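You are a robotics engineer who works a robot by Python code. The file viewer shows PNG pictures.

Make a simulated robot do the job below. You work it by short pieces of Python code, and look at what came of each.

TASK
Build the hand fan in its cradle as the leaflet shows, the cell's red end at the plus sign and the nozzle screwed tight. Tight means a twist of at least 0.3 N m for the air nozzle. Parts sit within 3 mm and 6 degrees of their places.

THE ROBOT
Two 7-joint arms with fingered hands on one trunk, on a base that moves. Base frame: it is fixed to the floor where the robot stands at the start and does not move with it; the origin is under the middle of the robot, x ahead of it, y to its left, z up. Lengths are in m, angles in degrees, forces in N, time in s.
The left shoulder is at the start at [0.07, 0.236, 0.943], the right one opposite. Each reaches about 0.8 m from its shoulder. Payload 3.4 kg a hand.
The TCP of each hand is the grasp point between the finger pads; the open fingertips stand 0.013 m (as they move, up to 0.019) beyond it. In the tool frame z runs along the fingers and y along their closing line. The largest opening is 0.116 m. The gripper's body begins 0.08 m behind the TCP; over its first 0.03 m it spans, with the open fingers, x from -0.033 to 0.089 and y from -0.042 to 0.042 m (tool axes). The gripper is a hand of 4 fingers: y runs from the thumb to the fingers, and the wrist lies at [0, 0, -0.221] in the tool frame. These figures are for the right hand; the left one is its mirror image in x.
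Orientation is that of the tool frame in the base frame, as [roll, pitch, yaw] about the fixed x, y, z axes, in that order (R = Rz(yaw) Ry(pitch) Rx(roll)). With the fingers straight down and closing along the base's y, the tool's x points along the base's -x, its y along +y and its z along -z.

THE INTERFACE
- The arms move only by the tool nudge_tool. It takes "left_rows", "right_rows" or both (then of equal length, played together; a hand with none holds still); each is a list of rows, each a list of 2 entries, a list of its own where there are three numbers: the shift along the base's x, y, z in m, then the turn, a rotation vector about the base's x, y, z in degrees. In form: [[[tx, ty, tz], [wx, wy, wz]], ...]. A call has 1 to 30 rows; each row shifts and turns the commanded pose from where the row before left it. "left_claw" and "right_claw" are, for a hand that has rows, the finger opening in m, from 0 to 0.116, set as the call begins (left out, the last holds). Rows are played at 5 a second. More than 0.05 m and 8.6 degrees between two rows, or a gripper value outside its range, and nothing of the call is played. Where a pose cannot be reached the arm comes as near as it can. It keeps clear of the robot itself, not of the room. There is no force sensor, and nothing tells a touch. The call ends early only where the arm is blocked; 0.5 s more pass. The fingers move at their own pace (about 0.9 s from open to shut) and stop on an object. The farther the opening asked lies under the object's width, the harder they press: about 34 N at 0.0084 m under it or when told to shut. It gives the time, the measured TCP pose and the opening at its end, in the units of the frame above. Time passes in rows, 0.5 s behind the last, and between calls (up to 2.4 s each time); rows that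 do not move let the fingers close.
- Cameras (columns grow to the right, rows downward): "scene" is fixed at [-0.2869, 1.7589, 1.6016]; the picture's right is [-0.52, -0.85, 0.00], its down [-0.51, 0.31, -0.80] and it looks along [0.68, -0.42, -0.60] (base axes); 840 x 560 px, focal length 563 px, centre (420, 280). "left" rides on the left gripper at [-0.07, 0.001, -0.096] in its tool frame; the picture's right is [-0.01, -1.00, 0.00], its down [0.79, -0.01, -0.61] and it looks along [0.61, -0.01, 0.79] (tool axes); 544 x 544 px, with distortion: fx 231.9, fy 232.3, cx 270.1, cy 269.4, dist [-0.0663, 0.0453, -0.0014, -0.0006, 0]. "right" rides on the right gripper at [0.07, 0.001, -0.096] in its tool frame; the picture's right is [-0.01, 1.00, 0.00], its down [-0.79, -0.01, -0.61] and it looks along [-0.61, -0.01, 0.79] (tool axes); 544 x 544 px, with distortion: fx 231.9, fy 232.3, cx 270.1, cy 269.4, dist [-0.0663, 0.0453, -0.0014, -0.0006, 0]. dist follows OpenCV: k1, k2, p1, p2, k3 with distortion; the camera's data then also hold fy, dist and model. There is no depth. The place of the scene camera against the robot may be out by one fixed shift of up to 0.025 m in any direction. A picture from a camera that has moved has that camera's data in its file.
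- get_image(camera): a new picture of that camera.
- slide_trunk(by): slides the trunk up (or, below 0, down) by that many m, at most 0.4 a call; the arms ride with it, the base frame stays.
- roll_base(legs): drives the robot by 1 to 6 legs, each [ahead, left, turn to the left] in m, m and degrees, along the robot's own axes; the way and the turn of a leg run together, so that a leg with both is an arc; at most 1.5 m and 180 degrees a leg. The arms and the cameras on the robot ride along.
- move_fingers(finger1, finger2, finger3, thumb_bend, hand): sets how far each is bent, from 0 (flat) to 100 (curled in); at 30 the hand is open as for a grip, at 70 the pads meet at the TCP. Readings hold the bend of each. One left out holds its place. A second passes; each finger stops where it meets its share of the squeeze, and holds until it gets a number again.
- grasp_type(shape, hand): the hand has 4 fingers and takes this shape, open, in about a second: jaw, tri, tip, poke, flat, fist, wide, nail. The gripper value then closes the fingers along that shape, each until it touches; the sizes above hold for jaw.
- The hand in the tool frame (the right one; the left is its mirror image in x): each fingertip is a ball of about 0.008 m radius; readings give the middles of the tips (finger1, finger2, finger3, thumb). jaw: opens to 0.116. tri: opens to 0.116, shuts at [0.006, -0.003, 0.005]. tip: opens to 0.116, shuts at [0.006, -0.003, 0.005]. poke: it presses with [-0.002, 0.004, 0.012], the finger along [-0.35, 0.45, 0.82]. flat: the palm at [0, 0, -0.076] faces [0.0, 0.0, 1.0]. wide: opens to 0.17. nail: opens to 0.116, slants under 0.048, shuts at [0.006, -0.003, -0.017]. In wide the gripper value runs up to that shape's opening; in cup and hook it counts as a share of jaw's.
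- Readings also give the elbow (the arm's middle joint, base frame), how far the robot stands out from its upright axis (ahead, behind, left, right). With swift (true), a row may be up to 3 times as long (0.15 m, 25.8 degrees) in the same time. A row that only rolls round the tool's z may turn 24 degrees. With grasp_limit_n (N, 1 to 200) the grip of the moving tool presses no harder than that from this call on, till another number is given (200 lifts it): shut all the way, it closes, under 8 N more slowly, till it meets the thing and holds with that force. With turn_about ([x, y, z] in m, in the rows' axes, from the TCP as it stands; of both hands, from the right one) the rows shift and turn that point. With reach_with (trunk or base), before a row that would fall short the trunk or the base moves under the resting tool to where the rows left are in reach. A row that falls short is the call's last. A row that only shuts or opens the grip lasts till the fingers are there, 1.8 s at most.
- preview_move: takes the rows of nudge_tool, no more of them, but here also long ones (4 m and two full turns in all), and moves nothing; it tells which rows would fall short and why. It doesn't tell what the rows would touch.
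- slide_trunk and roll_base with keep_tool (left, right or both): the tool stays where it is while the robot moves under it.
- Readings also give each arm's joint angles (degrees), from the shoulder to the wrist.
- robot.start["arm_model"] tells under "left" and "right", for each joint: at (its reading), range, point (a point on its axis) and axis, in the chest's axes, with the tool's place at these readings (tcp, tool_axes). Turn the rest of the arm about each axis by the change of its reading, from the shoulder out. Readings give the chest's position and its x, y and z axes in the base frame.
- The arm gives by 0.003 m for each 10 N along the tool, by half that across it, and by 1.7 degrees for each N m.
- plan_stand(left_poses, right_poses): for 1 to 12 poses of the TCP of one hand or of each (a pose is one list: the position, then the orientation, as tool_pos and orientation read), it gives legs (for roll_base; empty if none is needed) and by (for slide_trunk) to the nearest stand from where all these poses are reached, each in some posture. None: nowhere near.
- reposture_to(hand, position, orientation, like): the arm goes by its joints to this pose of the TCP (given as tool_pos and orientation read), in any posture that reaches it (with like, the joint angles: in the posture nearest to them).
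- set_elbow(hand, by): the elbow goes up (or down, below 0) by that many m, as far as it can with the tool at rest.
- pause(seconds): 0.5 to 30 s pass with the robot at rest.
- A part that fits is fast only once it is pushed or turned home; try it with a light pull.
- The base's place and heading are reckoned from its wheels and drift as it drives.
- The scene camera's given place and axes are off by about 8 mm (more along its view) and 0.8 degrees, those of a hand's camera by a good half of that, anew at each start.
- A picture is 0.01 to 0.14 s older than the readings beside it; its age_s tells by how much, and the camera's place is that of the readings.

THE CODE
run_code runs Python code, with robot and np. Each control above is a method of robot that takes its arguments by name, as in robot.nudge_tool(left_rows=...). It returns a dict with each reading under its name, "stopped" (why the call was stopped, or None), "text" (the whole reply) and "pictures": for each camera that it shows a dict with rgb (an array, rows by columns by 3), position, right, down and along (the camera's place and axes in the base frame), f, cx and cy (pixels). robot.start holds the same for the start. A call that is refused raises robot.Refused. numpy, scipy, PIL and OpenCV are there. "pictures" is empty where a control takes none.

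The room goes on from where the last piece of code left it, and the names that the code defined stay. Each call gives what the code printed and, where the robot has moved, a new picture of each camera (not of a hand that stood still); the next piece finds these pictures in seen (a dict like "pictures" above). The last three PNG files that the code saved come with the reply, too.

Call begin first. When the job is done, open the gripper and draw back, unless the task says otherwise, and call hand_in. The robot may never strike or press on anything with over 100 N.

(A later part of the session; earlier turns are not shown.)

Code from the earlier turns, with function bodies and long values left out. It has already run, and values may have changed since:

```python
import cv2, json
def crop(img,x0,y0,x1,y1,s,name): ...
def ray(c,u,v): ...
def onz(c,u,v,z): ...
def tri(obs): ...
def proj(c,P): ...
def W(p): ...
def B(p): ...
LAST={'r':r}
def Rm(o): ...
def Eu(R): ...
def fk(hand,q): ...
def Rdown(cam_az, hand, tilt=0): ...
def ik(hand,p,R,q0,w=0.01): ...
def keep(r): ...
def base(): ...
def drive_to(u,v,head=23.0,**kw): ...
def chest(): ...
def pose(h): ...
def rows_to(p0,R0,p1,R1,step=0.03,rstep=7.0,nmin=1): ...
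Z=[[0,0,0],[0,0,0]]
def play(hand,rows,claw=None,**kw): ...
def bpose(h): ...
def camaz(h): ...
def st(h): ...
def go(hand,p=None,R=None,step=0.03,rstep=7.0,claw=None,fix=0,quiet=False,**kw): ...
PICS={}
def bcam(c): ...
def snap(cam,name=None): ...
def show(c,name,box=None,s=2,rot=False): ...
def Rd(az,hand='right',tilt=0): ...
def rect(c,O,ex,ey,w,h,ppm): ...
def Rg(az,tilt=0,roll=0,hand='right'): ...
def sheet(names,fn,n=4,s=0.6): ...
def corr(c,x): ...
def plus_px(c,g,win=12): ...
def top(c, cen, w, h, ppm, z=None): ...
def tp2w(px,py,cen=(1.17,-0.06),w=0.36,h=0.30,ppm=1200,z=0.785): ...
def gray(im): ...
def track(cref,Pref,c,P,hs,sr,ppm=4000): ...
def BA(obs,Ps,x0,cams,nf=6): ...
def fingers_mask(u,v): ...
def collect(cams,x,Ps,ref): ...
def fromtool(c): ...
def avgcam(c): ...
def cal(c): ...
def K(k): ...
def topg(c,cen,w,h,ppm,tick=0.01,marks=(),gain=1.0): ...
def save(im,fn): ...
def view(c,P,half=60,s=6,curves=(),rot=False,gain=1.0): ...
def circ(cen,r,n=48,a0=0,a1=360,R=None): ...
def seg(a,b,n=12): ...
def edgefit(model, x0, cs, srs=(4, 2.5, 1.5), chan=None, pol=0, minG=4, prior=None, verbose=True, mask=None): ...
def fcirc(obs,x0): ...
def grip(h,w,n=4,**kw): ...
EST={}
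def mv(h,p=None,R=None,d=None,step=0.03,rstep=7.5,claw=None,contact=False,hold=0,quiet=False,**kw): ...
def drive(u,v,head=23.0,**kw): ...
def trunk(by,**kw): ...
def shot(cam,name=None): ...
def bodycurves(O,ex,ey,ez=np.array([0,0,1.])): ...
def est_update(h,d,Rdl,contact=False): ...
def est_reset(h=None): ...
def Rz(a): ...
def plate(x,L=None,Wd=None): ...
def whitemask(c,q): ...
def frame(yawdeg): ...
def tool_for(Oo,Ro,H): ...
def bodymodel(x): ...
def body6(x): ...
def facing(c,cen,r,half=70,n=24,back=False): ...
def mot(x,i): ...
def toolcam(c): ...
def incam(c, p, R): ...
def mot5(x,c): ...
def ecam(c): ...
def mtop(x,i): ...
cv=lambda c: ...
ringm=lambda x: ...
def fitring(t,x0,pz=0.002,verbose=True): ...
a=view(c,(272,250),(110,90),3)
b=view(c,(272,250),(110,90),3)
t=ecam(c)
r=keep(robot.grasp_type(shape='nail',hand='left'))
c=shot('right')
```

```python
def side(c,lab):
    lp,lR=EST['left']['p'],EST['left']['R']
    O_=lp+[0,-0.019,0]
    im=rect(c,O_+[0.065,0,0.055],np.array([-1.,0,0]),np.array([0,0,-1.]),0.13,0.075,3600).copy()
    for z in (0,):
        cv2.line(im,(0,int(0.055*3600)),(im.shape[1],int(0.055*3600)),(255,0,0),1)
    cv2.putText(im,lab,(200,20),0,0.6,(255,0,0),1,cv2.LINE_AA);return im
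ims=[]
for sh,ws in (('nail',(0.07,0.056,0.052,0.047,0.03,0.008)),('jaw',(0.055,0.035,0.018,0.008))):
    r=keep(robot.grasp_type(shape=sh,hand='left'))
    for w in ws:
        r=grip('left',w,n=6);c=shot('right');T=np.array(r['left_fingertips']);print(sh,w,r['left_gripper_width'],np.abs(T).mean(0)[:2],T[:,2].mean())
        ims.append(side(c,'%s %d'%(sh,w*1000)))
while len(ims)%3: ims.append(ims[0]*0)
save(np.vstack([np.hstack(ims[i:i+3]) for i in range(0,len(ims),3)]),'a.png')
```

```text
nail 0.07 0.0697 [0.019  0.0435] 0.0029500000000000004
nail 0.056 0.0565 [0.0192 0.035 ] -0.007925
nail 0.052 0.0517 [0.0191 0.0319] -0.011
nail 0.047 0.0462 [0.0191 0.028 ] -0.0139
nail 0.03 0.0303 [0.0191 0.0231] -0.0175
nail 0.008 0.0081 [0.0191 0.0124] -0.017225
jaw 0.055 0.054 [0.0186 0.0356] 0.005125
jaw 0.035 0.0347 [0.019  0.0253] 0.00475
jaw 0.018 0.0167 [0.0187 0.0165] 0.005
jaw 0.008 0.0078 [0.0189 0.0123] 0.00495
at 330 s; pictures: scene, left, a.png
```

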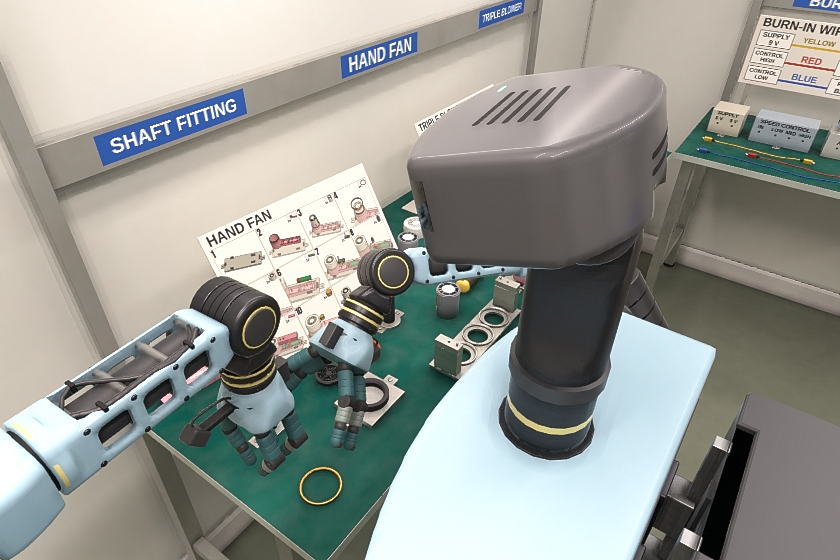

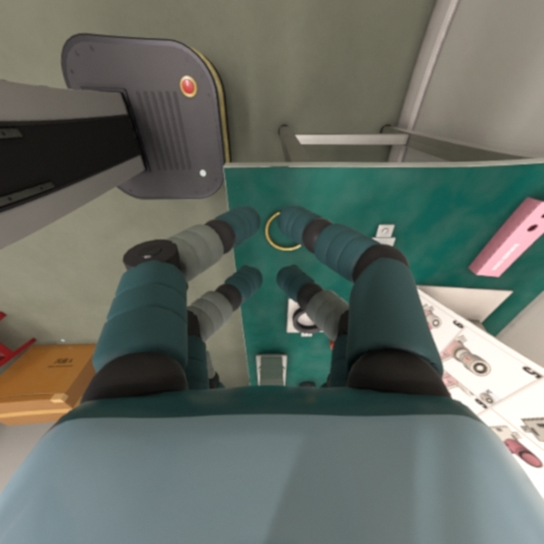

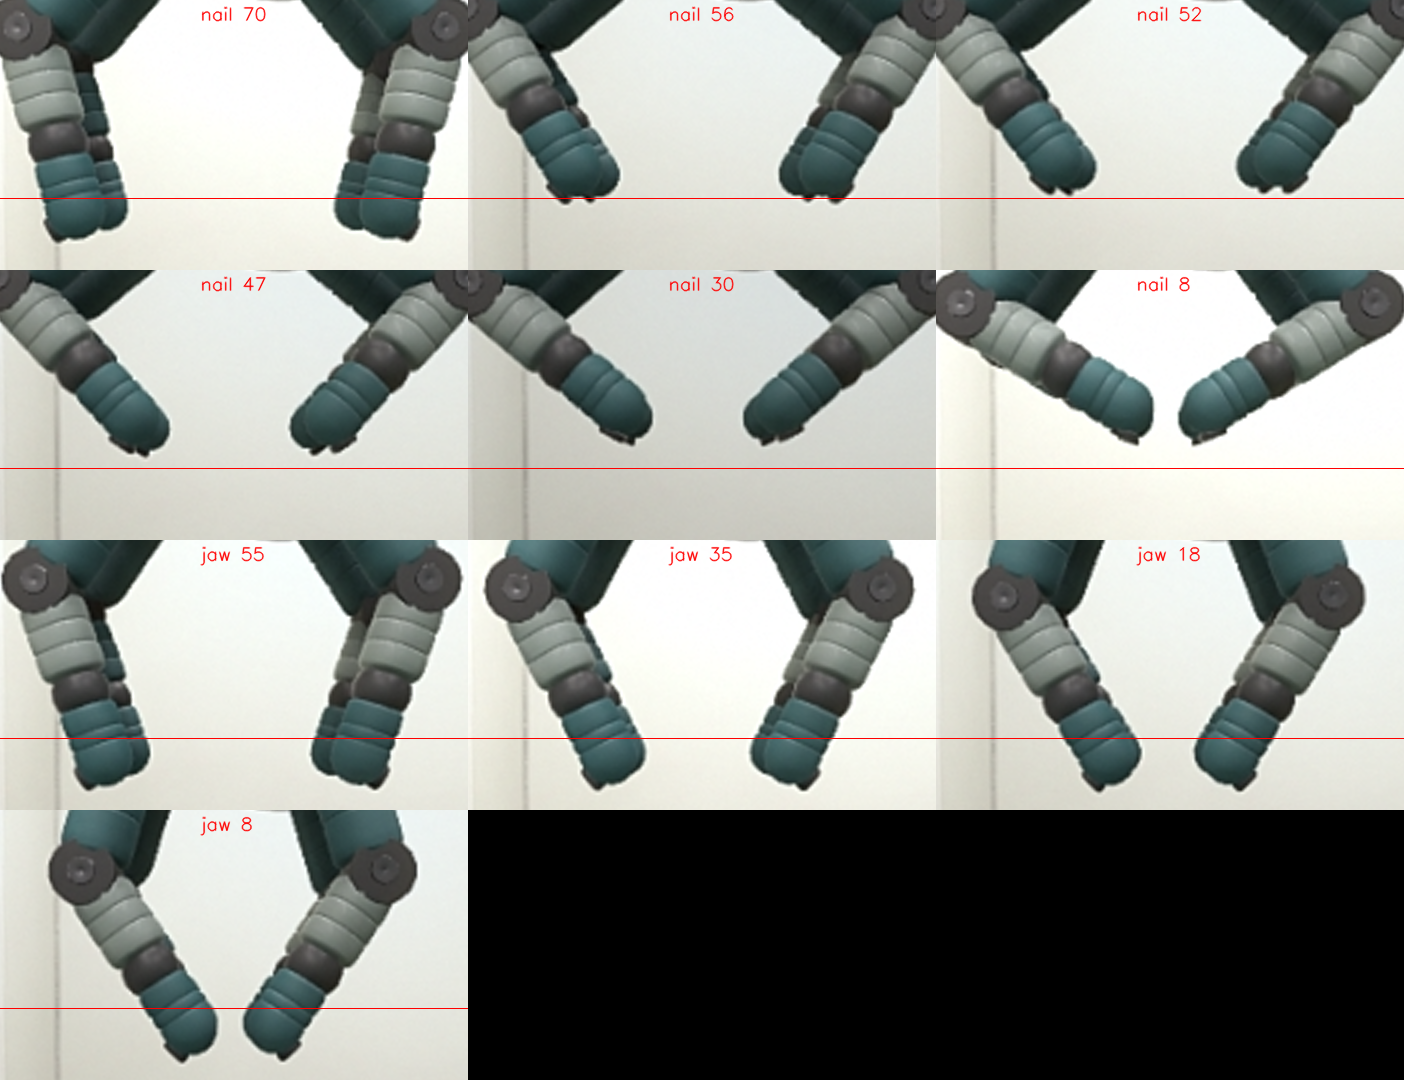

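```python
mv('left',[0.84,1.62,1.03],claw=0.08)
mv('left',[0.80,1.78,1.12],Rd(180,'left'))
mv('right',[0.85,1.37,0.97],Rd(270))
mv('right',[0.86,1.375,0.90],Rd(180))
r=keep(robot.grasp_type(shape='nail',hand='right'))
r=grip('right',0.066,n=6);print(r['right_gripper_width'],r['right_fingertips'])
c=PICS['rg7'];p0=onz(ecam(c),304,199,0.785);print(p0)
xr_=fitring(ecam(c),p0)
mv('right',[xr_[0],xr_[1],0.805],step=0.02,hold=3);c=shot('right','rg8');t=ecam(c);xr_=fitring(t,xr_)
save(view(t,(272,250),(130,100),4,ringm(xr_)),'a.png')
```

```text
left est [ 839.7 1619.8 1029.4] az 89.8 inn [-0.8 -0.6 -1.5] [-0.  0. -0.] w 0.0805 q [98, 57, -87, 126, 99, -95, -110]
left est [ 801.1 1780.3 1120.6] az 180.1 inn [1.9 0.5 1. ] [-0.1  0.5  0.1] w 0.0805 q [106, 85, -76, 125, 109, -114, -46]
right est [ 850.3 1369.6  970. ] az 270.2 inn [ 0.9 -1.2 -0.1] [-0.   0.   0.4] w 0.1158 q [78, 34, -78, 116, 83, -99, -100]
right est [ 859.2 1375.2  900.3] az 179.9 inn [-1.6  0.3  0.6] [-0.1 -0.1 -0.1] w 0.1158 q [68, 32, -80, 112, 72, -95, -13]
0.0662 [[0.0185, 0.0412, -0.001], [-0.0184, 0.0413, -0.0017], [-0.019, -0.0402, -0.0004], [0.0184, -0.0412, -0.0013]]
[0.8619 1.373  0.785 ]
fit [0.8657 1.3725 0.785 ] n 78 mad 0.27
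right est [ 865.3 1371.9  804.5] az 179.9 inn [-1.2 -1.4 -1.2] [-0. -0. -0.] w 0.0662 q [60, 31, -86, 103, 62, -84, -18]
fit [0.8667 1.3727 0.7855] n 80 mad 0.24
at 346 s; pictures: scene, right, left, a.png
```

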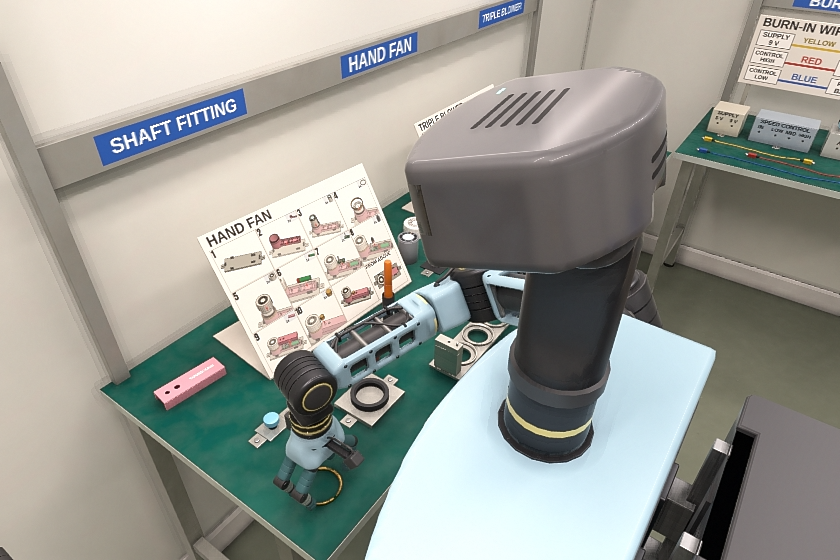

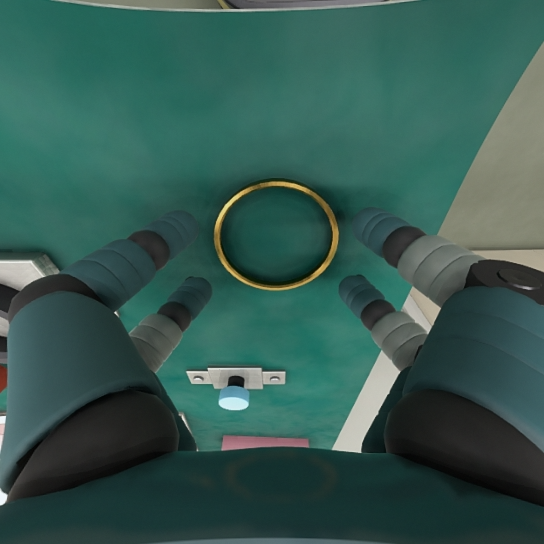

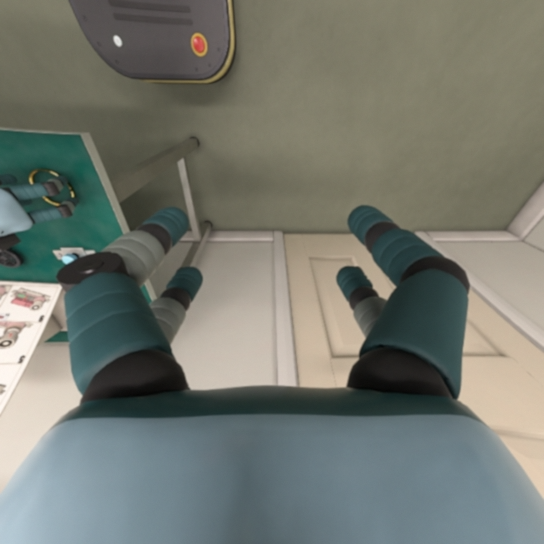

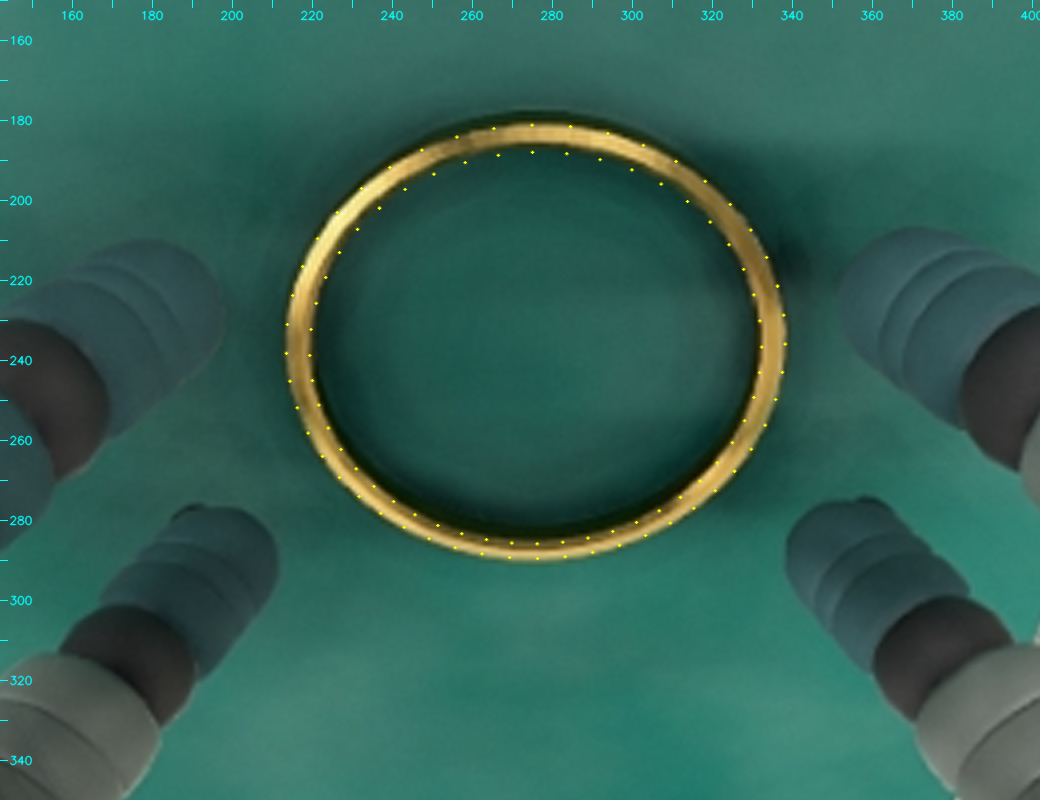

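```python
mv('right',[xr_[0],xr_[1],0.792],step=0.006,claw=0.0605,hold=3);print(LAST['r']['right_fingertips'])
mv('right',[xr_[0],xr_[1],0.782],step=0.004,hold=2,contact=True);print(LAST['r']['right_fingertips'])
c=shot('right');a=view(c,(274,255),(110,80),3)
mv('right',d=[0,0,-0.003],step=0.0006,claw=0.0,grasp_limit_n=5,hold=3,contact=True);print(LAST['r']['right_fingertips'])
c=shot('right');b=view(c,(274,255),(110,80),3);t=ecam(c);fitring(t,xr_,pz=0.01)
save(np.hstack([a,b]),'a.png')
```

```text
right est [ 866.5 1372.9  791.5] az 179.9 inn [-0.5  0.5 -1.6] [-0. -0. -0.] w 0.0621 q [59, 30, -87, 101, 61, -83, -18]
[[0.0187, 0.0373, -0.0046], [-0.0185, 0.0362, -0.0052], [-0.0194, -0.0366, -0.0042], [0.0188, -0.0383, -0.0046]]
right est [ 866.7 1372.7  782. ] az 179.9 inn [1.4 2.1 1.1] [ 0.1 -0.   0.1] w 0.0604 q [58, 30, -87, 100, 60, -82, -19]
[[0.0186, 0.0382, -0.006], [-0.0185, 0.0376, -0.006], [-0.0187, -0.0383, -0.0055], [0.0193, -0.0371, -0.0058]]
right est [ 866.7 1372.7  779. ] az 179.9 inn [-0.3  0.2  2.8] [ 0.1 -0.  -0. ] w 0.0502 q [58, 30, -87, 99, 60, -82, -19]
[[0.0188, 0.0301, -0.0112], [-0.018, 0.0295, -0.0118], [-0.0188, -0.0306, -0.0121], [0.0192, -0.0306, -0.0119]]
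fit [0.8663 1.3731 0.782 ] n 58 mad 0.32
at 351 s; pictures: scene, right, a.png
```

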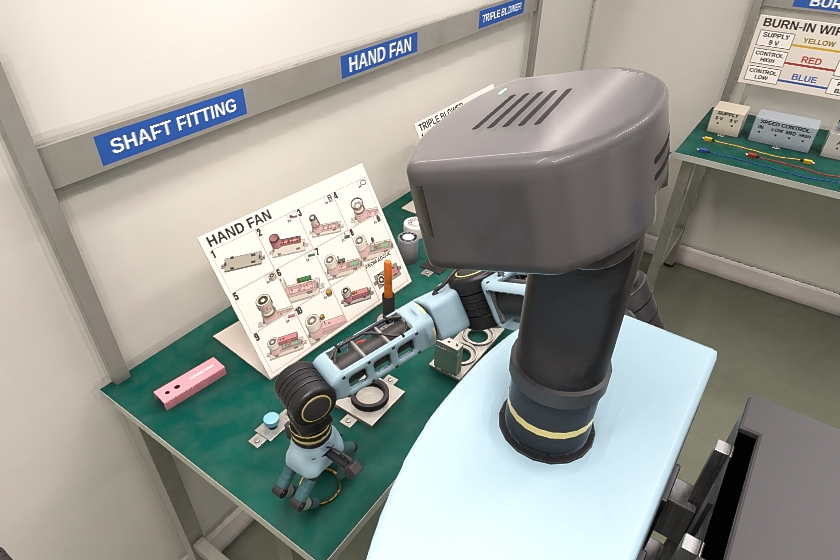

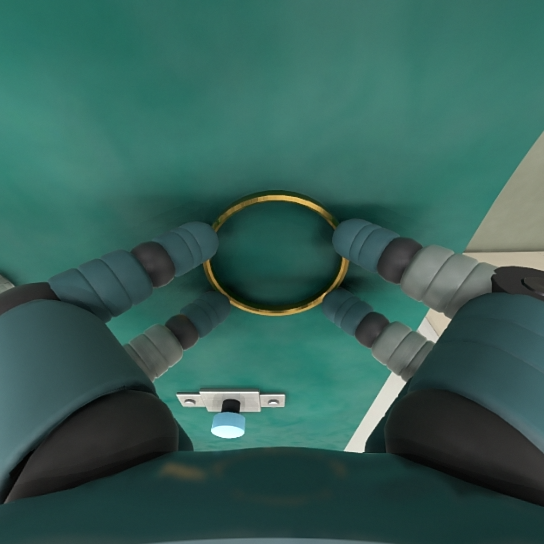

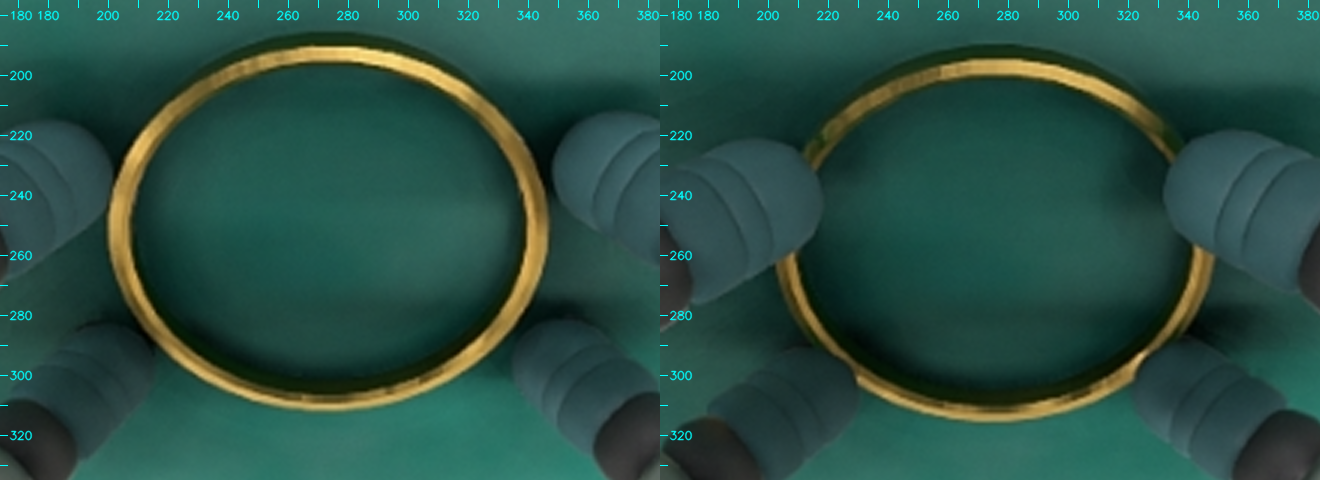

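```python
mv('right',d=[0,0,0.008],step=0.002,hold=2,contact=True)
ims=[]
for i in range(3):
    r=LAST['r'];T=np.array(r['right_fingertips']);c=shot('right');t=ecam(c);x_=fitring(t,xr_+[0,0,0.005],pz=0.01,verbose=False)
    print(r['time_s'],r['right_gripper_width'],np.abs(T).mean(0),x_-c['ep'])
    ims.append(view(c,(274,255),(80,80),3))
    if r['right_gripper_width']<0.042: break
    keep(robot.pause(seconds=2.5))
save(np.hstack(ims),'a.png')
```

```text
right est [ 866.7 1372.7  787. ] az 179.9 inn [ 1.4 -0.3  1.2] [-0. -0. -0.] w 0.0503 q [60, 30, -88, 100, 62, -82, -18]
352.6 0.0503 [0.0187 0.0302 0.0118] [-0.0004  0.0004  0.0029]
355.1 0.0503 [0.0187 0.0302 0.0118] [-0.0004  0.0004  0.0028]
357.6 0.0503 [0.0186 0.0298 0.0114] [-0.0001  0.0004  0.0022]
at 360 s; pictures: scene, right, a.png
```

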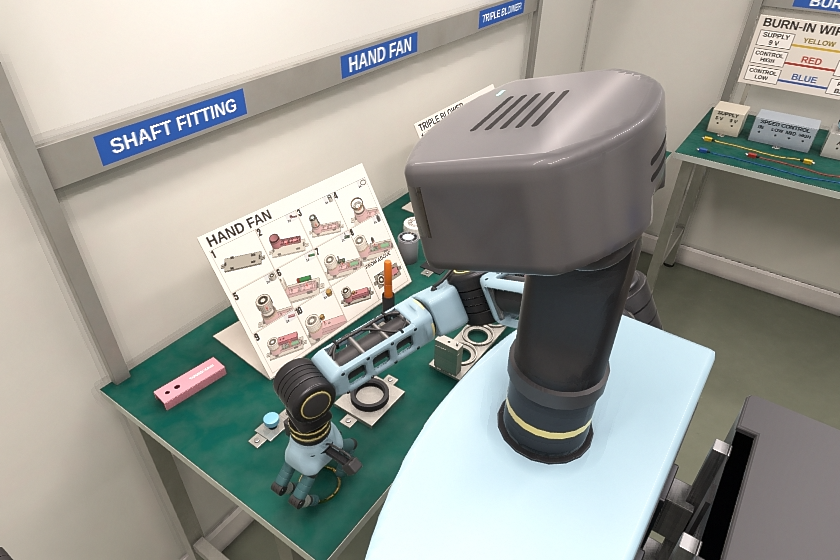

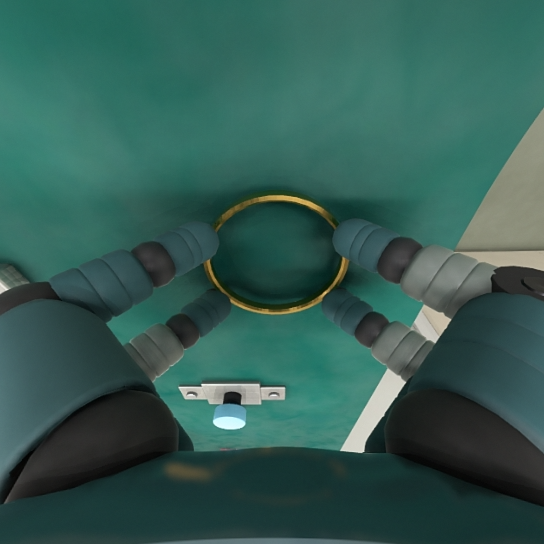

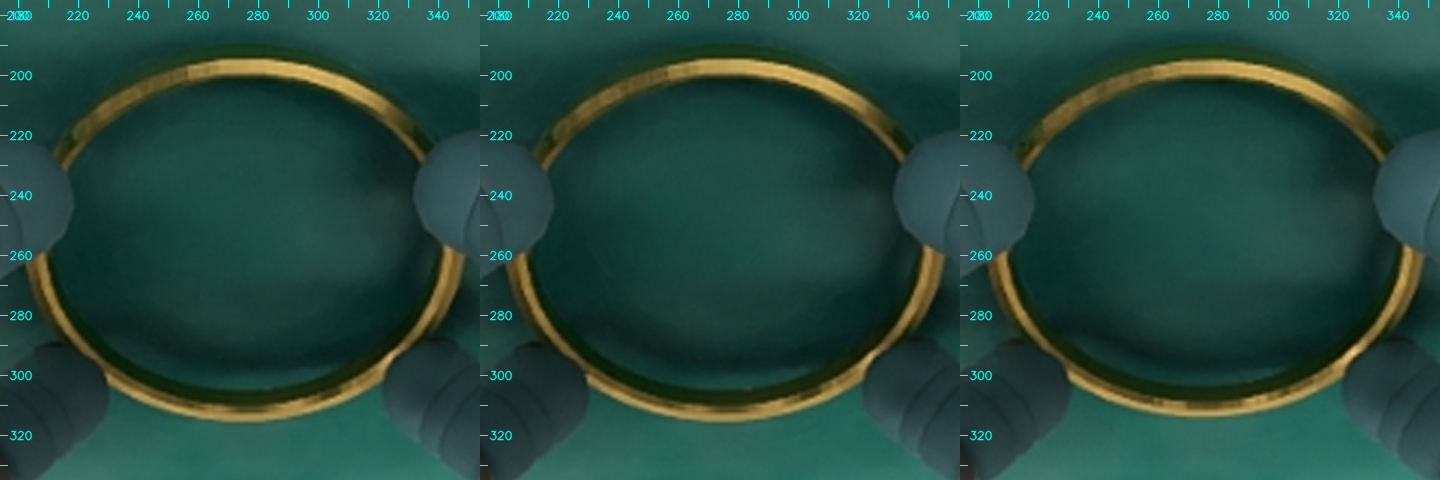

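```python
ims=[]
for i in range(4):
    rows=[[[0.0,0.012,0],[0,0,0]],[[0.0,-0.012,0],[0,0,0]],[[0.012,0,0],[0,0,0]],[[-0.012,0,0],[0,0,0]]]*3+[Z]*8
    r=play('right',rows);T=np.array(r['right_fingertips']);c=shot('right');t=ecam(c);x_=fitring(t,xr_+[0,0,0.005],pz=0.01,verbose=False)
    print(r['time_s'],r['right_gripper_width'],np.abs(T).mean(0),x_-c['ep'])
    ims.append(view(c,(274,255),(85,80),2))
    if r['right_gripper_width']<0.042: break
save(np.hstack(ims),'a.png')
```

```text
364.2 0.0503 [0.019  0.0302 0.0116] [-0.0002  0.0004  0.0024]
368.3 0.0503 [0.019  0.0302 0.0116] [-0.0002  0.0004  0.0024]
372.4 0.0503 [0.019  0.0302 0.0116] [-0.0002  0.0004  0.0024]
376.5 0.0509 [0.0189 0.0301 0.0113] [0.0001 0.0001 0.0019]
at 377 s; pictures: scene, a.png
```

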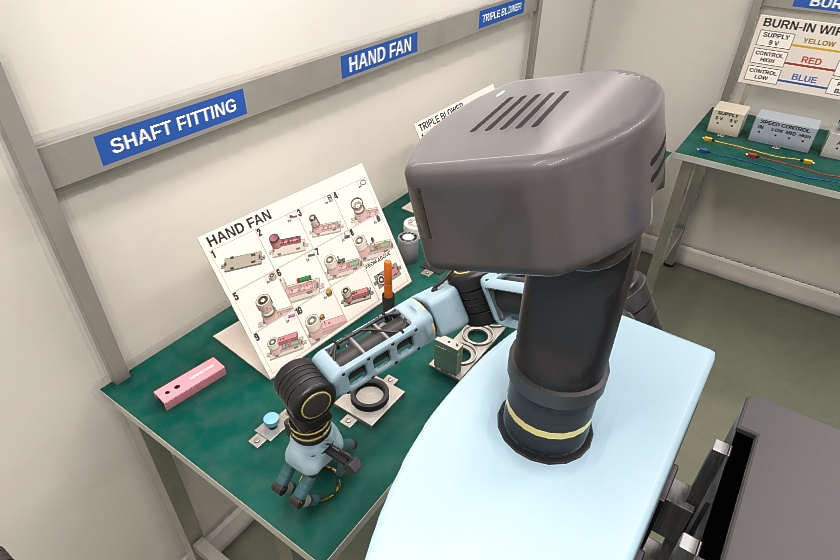

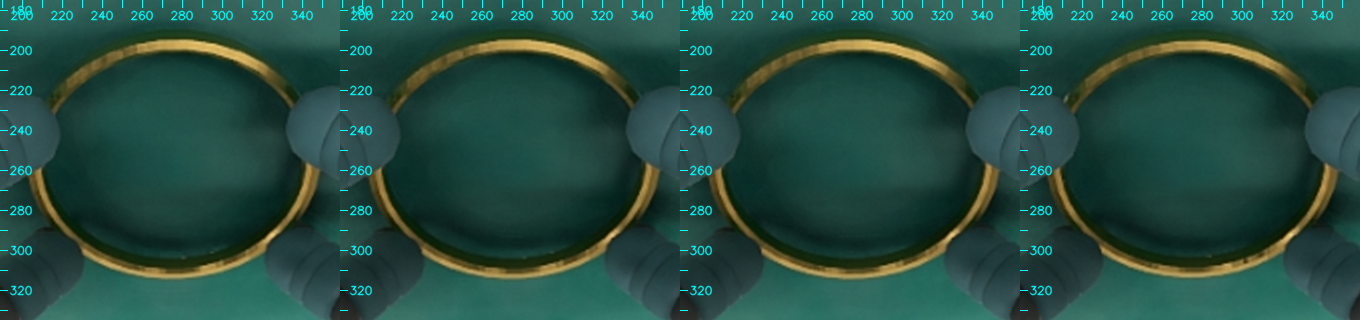

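```python
ims=[]
for i in range(6):
    rows=[[[0.0,0.02,0],[0,0,0]],[[0.0,-0.02,0],[0,0,0]],[[0.0,0,0.004],[0,0,0]],[[0,0,-0.004],[0,0,0]]]*3+[Z]*12
    r=play('right',rows);T=np.array(r['right_fingertips']);c=shot('right');t=ecam(c);x_=fitring(t,xr_+[0,0,0.005],pz=0.01,verbose=False)
    print(r['time_s'],r['right_gripper_width'],np.abs(T).mean(0),x_-c['ep'])
    ims.append(view(c,(274,255),(85,80),2))
    if r['right_gripper_width']<0.042: break
save(np.hstack(ims[-4:]),'a.png')
c=K('rg2');save(np.hstack([topg(K('m5'),[0.915,1.185,0.797],0.14,0.14,4000),topg(K('rg1'),[0.92,1.19,0.797],0.14,0.14,4000)]),'b.png')
```

```text
381.4 0.0506 [0.0189 0.0301 0.0113] [-0.     -0.      0.0024]
386.3 0.0506 [0.0189 0.0301 0.0113] [-0.0001  0.      0.0023]
391.2 0.0506 [0.019  0.0301 0.0115] [-0.      0.      0.0022]
396.1 0.0506 [0.019  0.0301 0.0115] [-0.      0.      0.0022]
401.0 0.0506 [0.019  0.0301 0.0115] [-0.     -0.      0.0022]
405.9 0.0506 [0.019  0.0301 0.0115] [-0.      0.      0.0024]
at 406 s; pictures: scene, a.png, b.png
```

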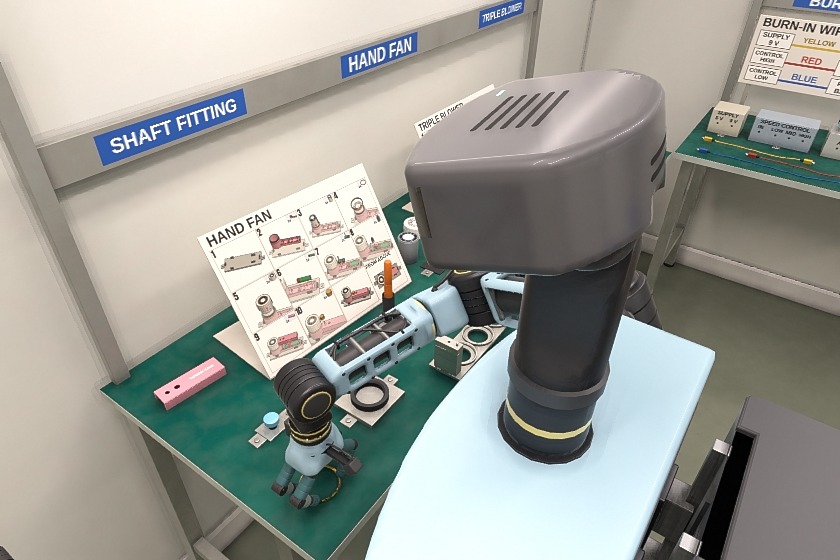

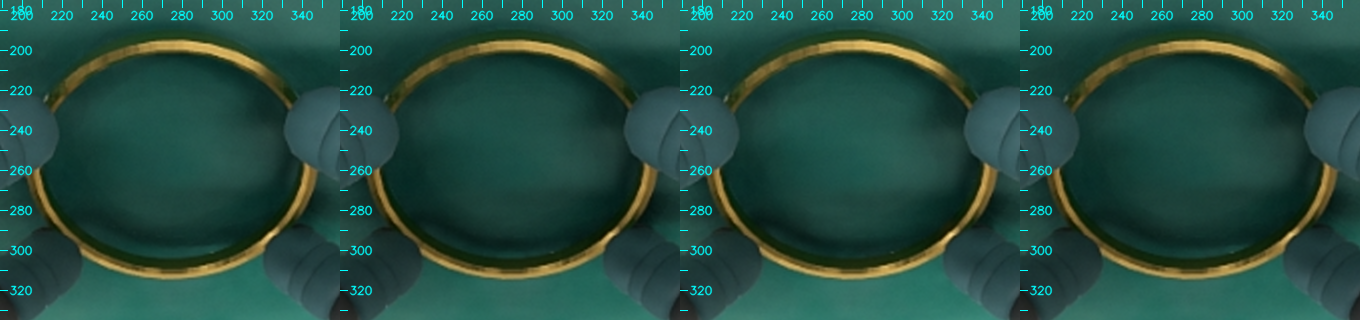

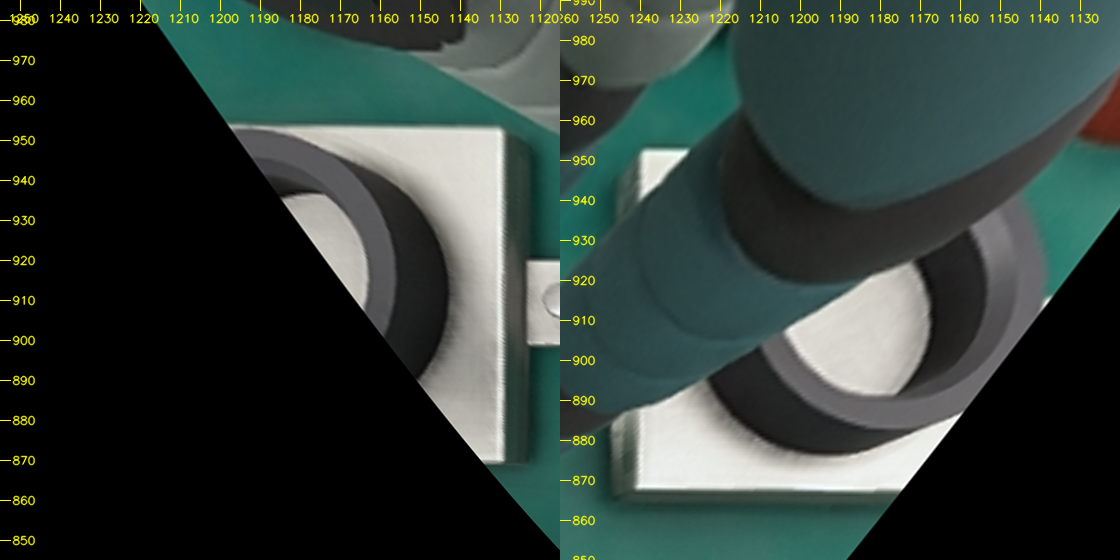

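```python
mv('right',[0.866,1.373,0.895],step=0.012)
drive(0.46,0.92)
print(LAST['r']['right_gripper_width'])
mv('right',[0.846,0.669,0.895],Rd(180),step=0.02,hold=3)
c=shot('right','rg9');t=ecam(c)
xh=fitring(t,c['ep']+[0,0,0.0023],pz=0.001)
xt=edgefit(lambda x,i:[circ(x[:3],0.0222)],[0.846,0.669,0.857],[t],srs=(8,5,3,2),chan=[1,0,0],pol=-1,minG=8,prior=lambda x:np.array([(x[2]-0.857)/0.0005]))
save(view(t,(272,240),(120,110),5,ringm(xh)+[circ(xt,0.0222),circ(xt-[0,0,0.0154],0.028)]),'a.png')
```

```text
right est [ 866.5 1372.8  895.2] az 179.9 inn [ 1.6 -0.5  0.7] [-0. -0. -0.] w 0.0501 q [68, 32, -80, 110, 72, -94, -15]
base [0.459  0.9079 0.    ] 22.4
0.0501
right est [845.6 667.1 893.8] az 180.0 inn [-0.7 -3.3 -2. ] [ 0.2 -0.  -0.2] w 0.0508 q [63, 66, -76, 123, 75, -87, -35]
fit [0.8453 0.6672 0.8959] n 43 mad 0.37
fit [0.843  0.6669 0.8646] n 36 mad 0.44
at 415 s; pictures: scene, right, left, a.png
```

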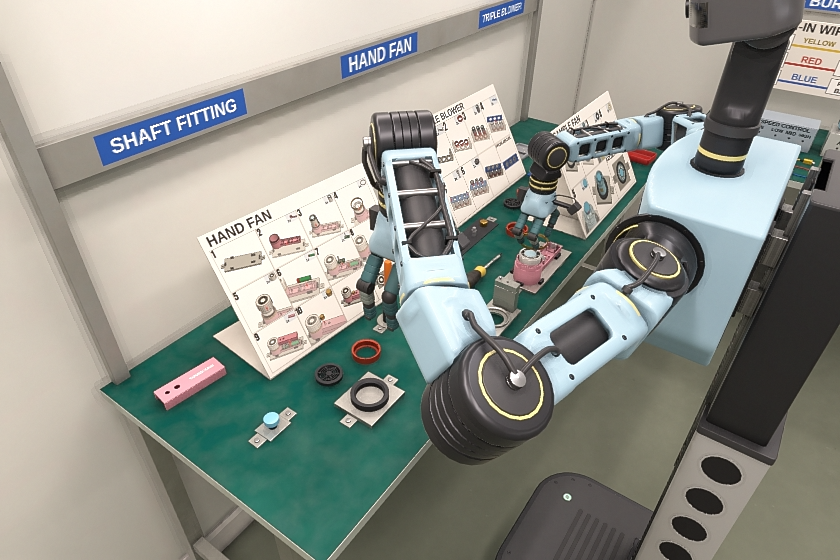

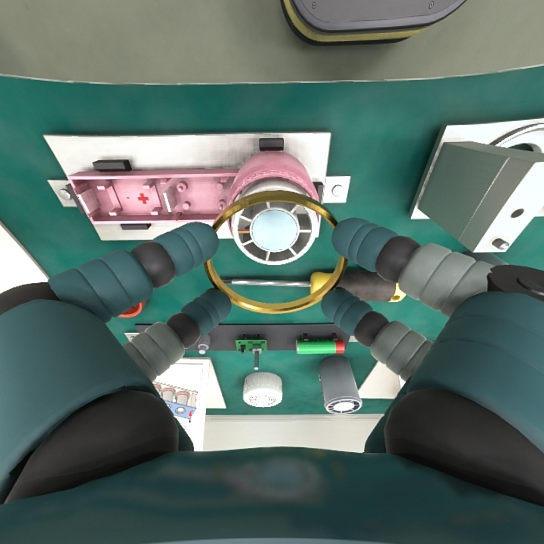

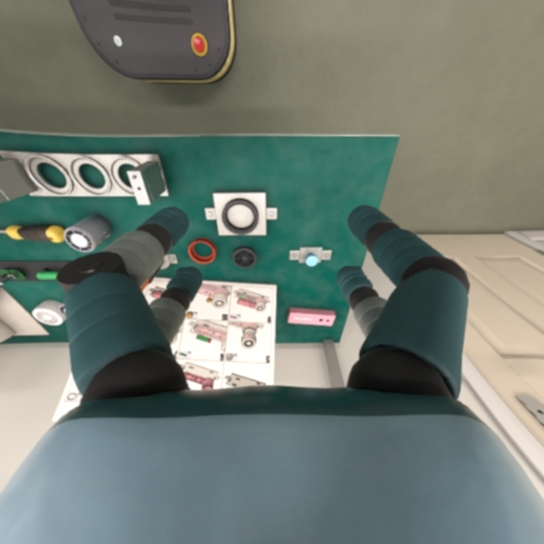

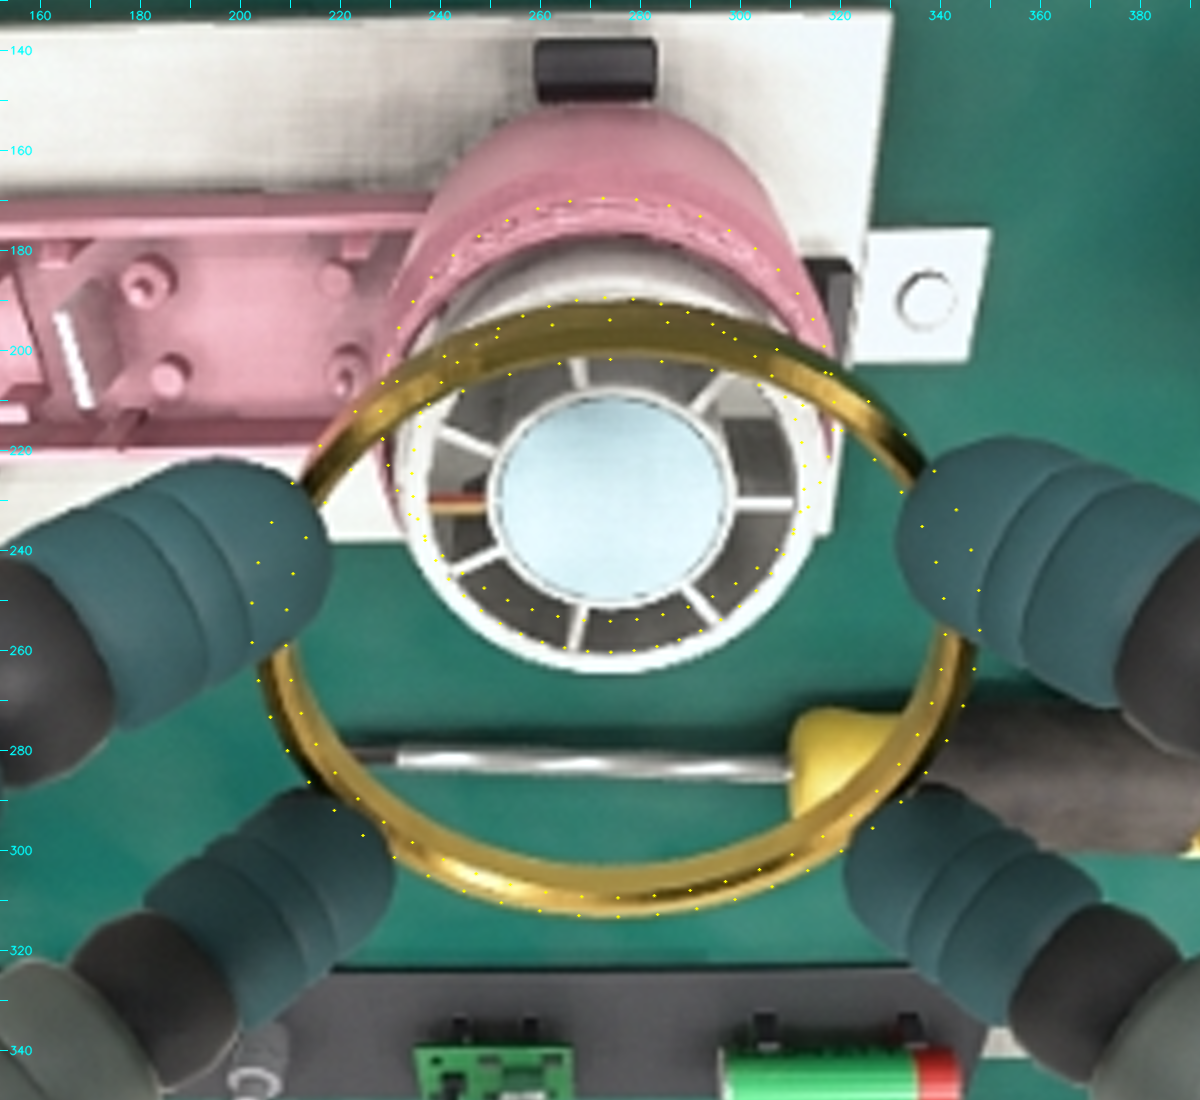

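```python
hub=edgefit(lambda x,i:[circ(x[:3],x[3])],[0.8464,0.6687,0.8569,0.0155],[K('m11'),K('m12'),K('m13')],srs=(2,1.5),chan=[1,0,0],pol=-1,minG=8)
def fit_head(t,g):
    f=lambda x,i:[circ([x[0],x[1],x[2]],hub[3]),facing(t,np.array([x[0],x[1],x[2]]),0.0222,60,24,True),facing(t,np.array([x[0],x[1],x[2]-0.0154]),0.028,35,16)]
    x=edgefit(f,g,[t],srs=(2.5,2,1.5),chan=[1,0,0],pol=[-1,1,1],minG=6,prior=lambda x:np.array([(x[2]-0.857)/0.0003]));return x,f(x,0)
g=onz(t,274.5,230.5,0.857);print(g)
xt,cv=fit_head(t,g)
save(view(t,(272,240),(100,90),5,cv),'a.png')
```

```text
fit [0.8461 0.6685 0.8587 0.0139] n 29 mad 0.09
[0.8484 0.6674 0.857 ]
fit [0.8485 0.6673 0.857 ] n 29 mad 0.23
at 415 s; pictures: a.png
```

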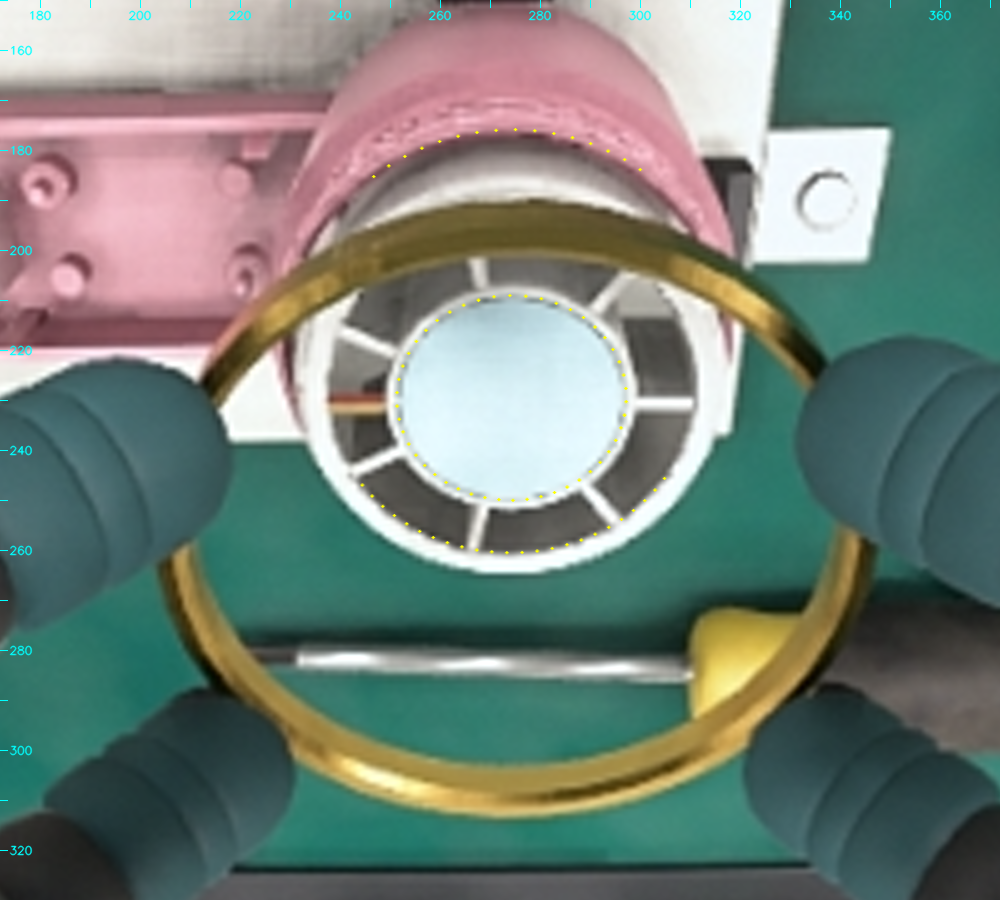

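```python
mv('right',[0.8485,0.6673,0.868],step=0.008,hold=3);c=shot('right');t=ecam(c);xt,cv=fit_head(t,xt)
mv('right',[xt[0],xt[1],0.849],step=0.005,hold=3);c=shot('right','rg10');t=ecam(c);xt,cv=fit_head(t,xt)
print(c['ep'])
save(view(t,(274,250),(100,90),6,cv),'a.png')
```

```text
right est [848.6 666.9 868. ] az 180.0 inn [ 0.2 -1.1  0.1] [ 0.2 -0.  -0.1] w 0.0501 q [60, 65, -77, 121, 72, -84, -35]
fit [0.8482 0.6662 0.8571] n 39 mad 0.14
right est [848.3 666.4 848.9] az 180.0 inn [ 0.3  0.5 -0.4] [ 0.2 -0.  -0.2] w 0.051 q [59, 64, -78, 119, 70, -82, -35]
fit [0.8476 0.6663 0.8576] n 52 mad 0.13
[0.8483 0.6664 0.8489]
at 418 s; pictures: scene, right, a.png
```

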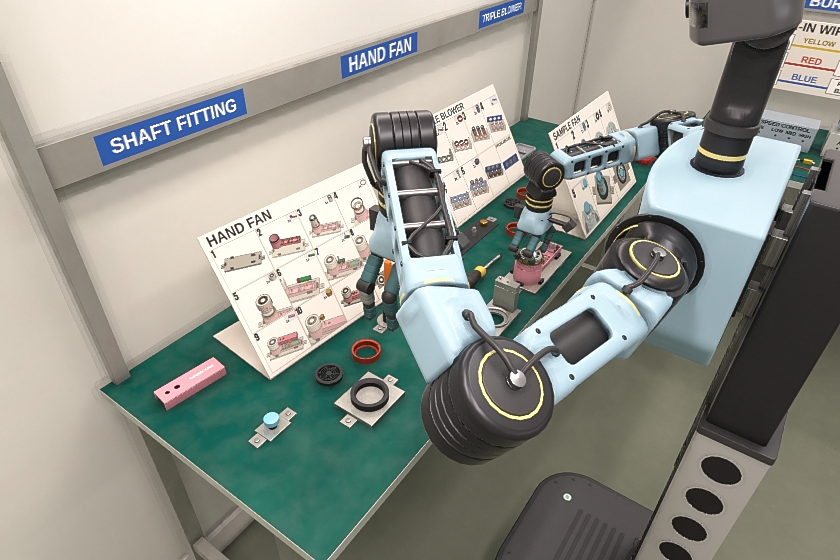

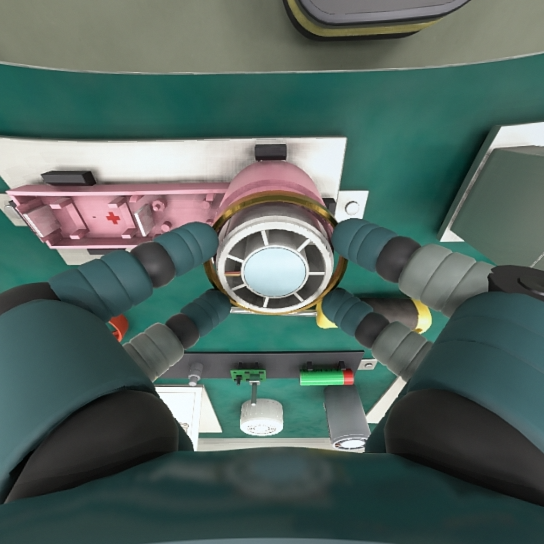

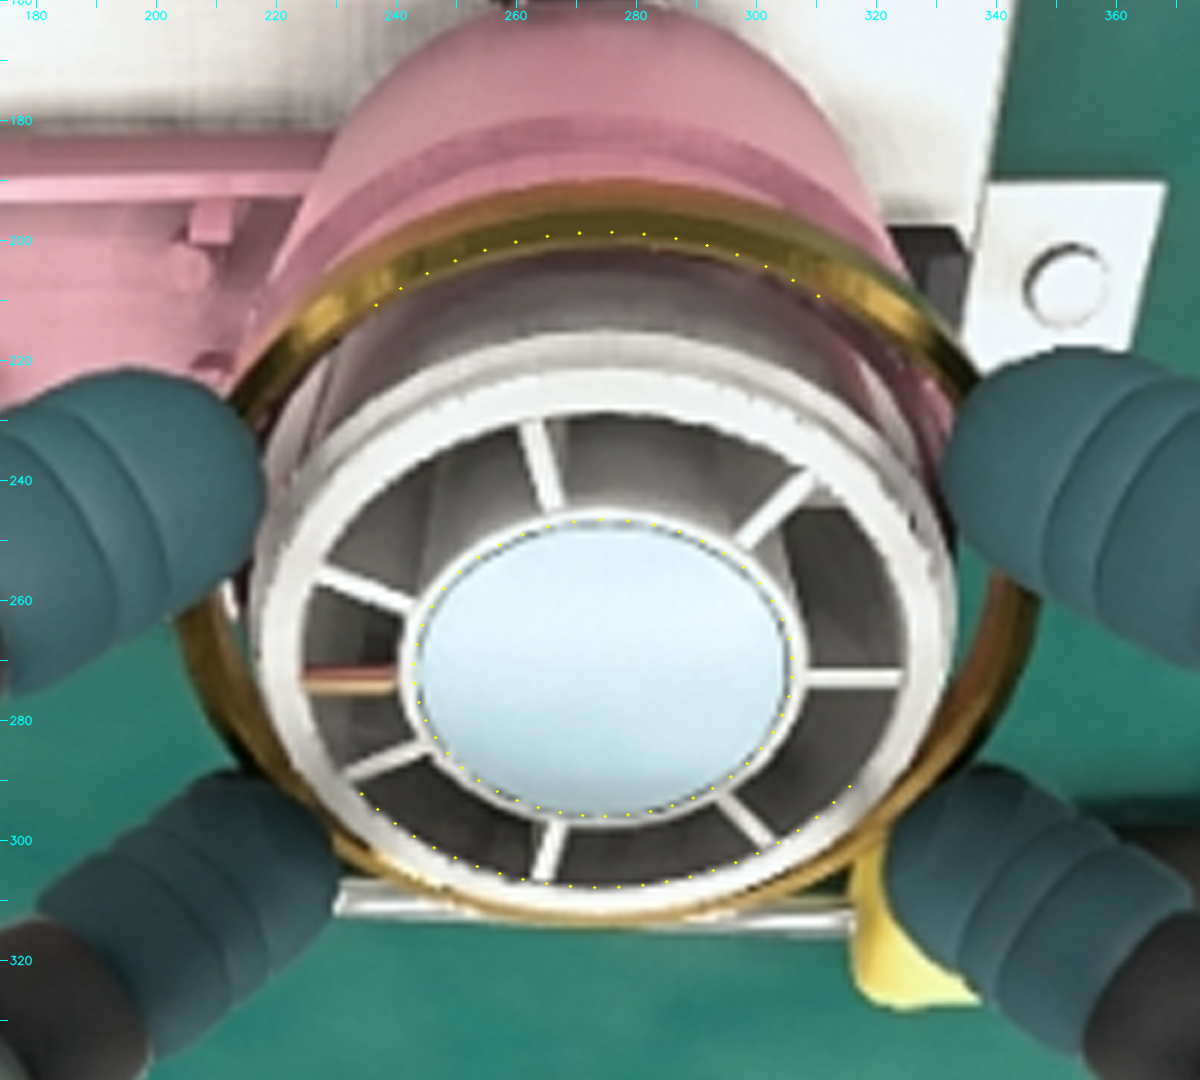

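```python
ims=[]
for z in (0.8455,0.8415,0.838):
    mv('right',[0.8475,0.6662,z],step=0.0015,hold=2,contact=True);c=shot('right');ims.append(view(c,(274,250),(80,85),3))
save(np.hstack(ims),'a.png')
```

```text
right est [847.5 666.2 845.5] az 180.0 inn [0.6 0.9 0.8] [ 0.2 -0.  -0.1] w 0.051 q [58, 64, -79, 119, 70, -81, -35]
right est [847.5 666.2 841.5] az 180.0 inn [0.5 1.9 0.1] [ 0.2 -0.  -0.1] w 0.0509 q [58, 64, -79, 119, 69, -81, -35]
right est [847.5 666.2 838. ] az 180.0 inn [1.4 2.1 0.7] [ 0.2 -0.1 -0.1] w 0.0509 q [58, 64, -79, 118, 69, -80, -35]
at 421 s; pictures: scene, right, a.png
```

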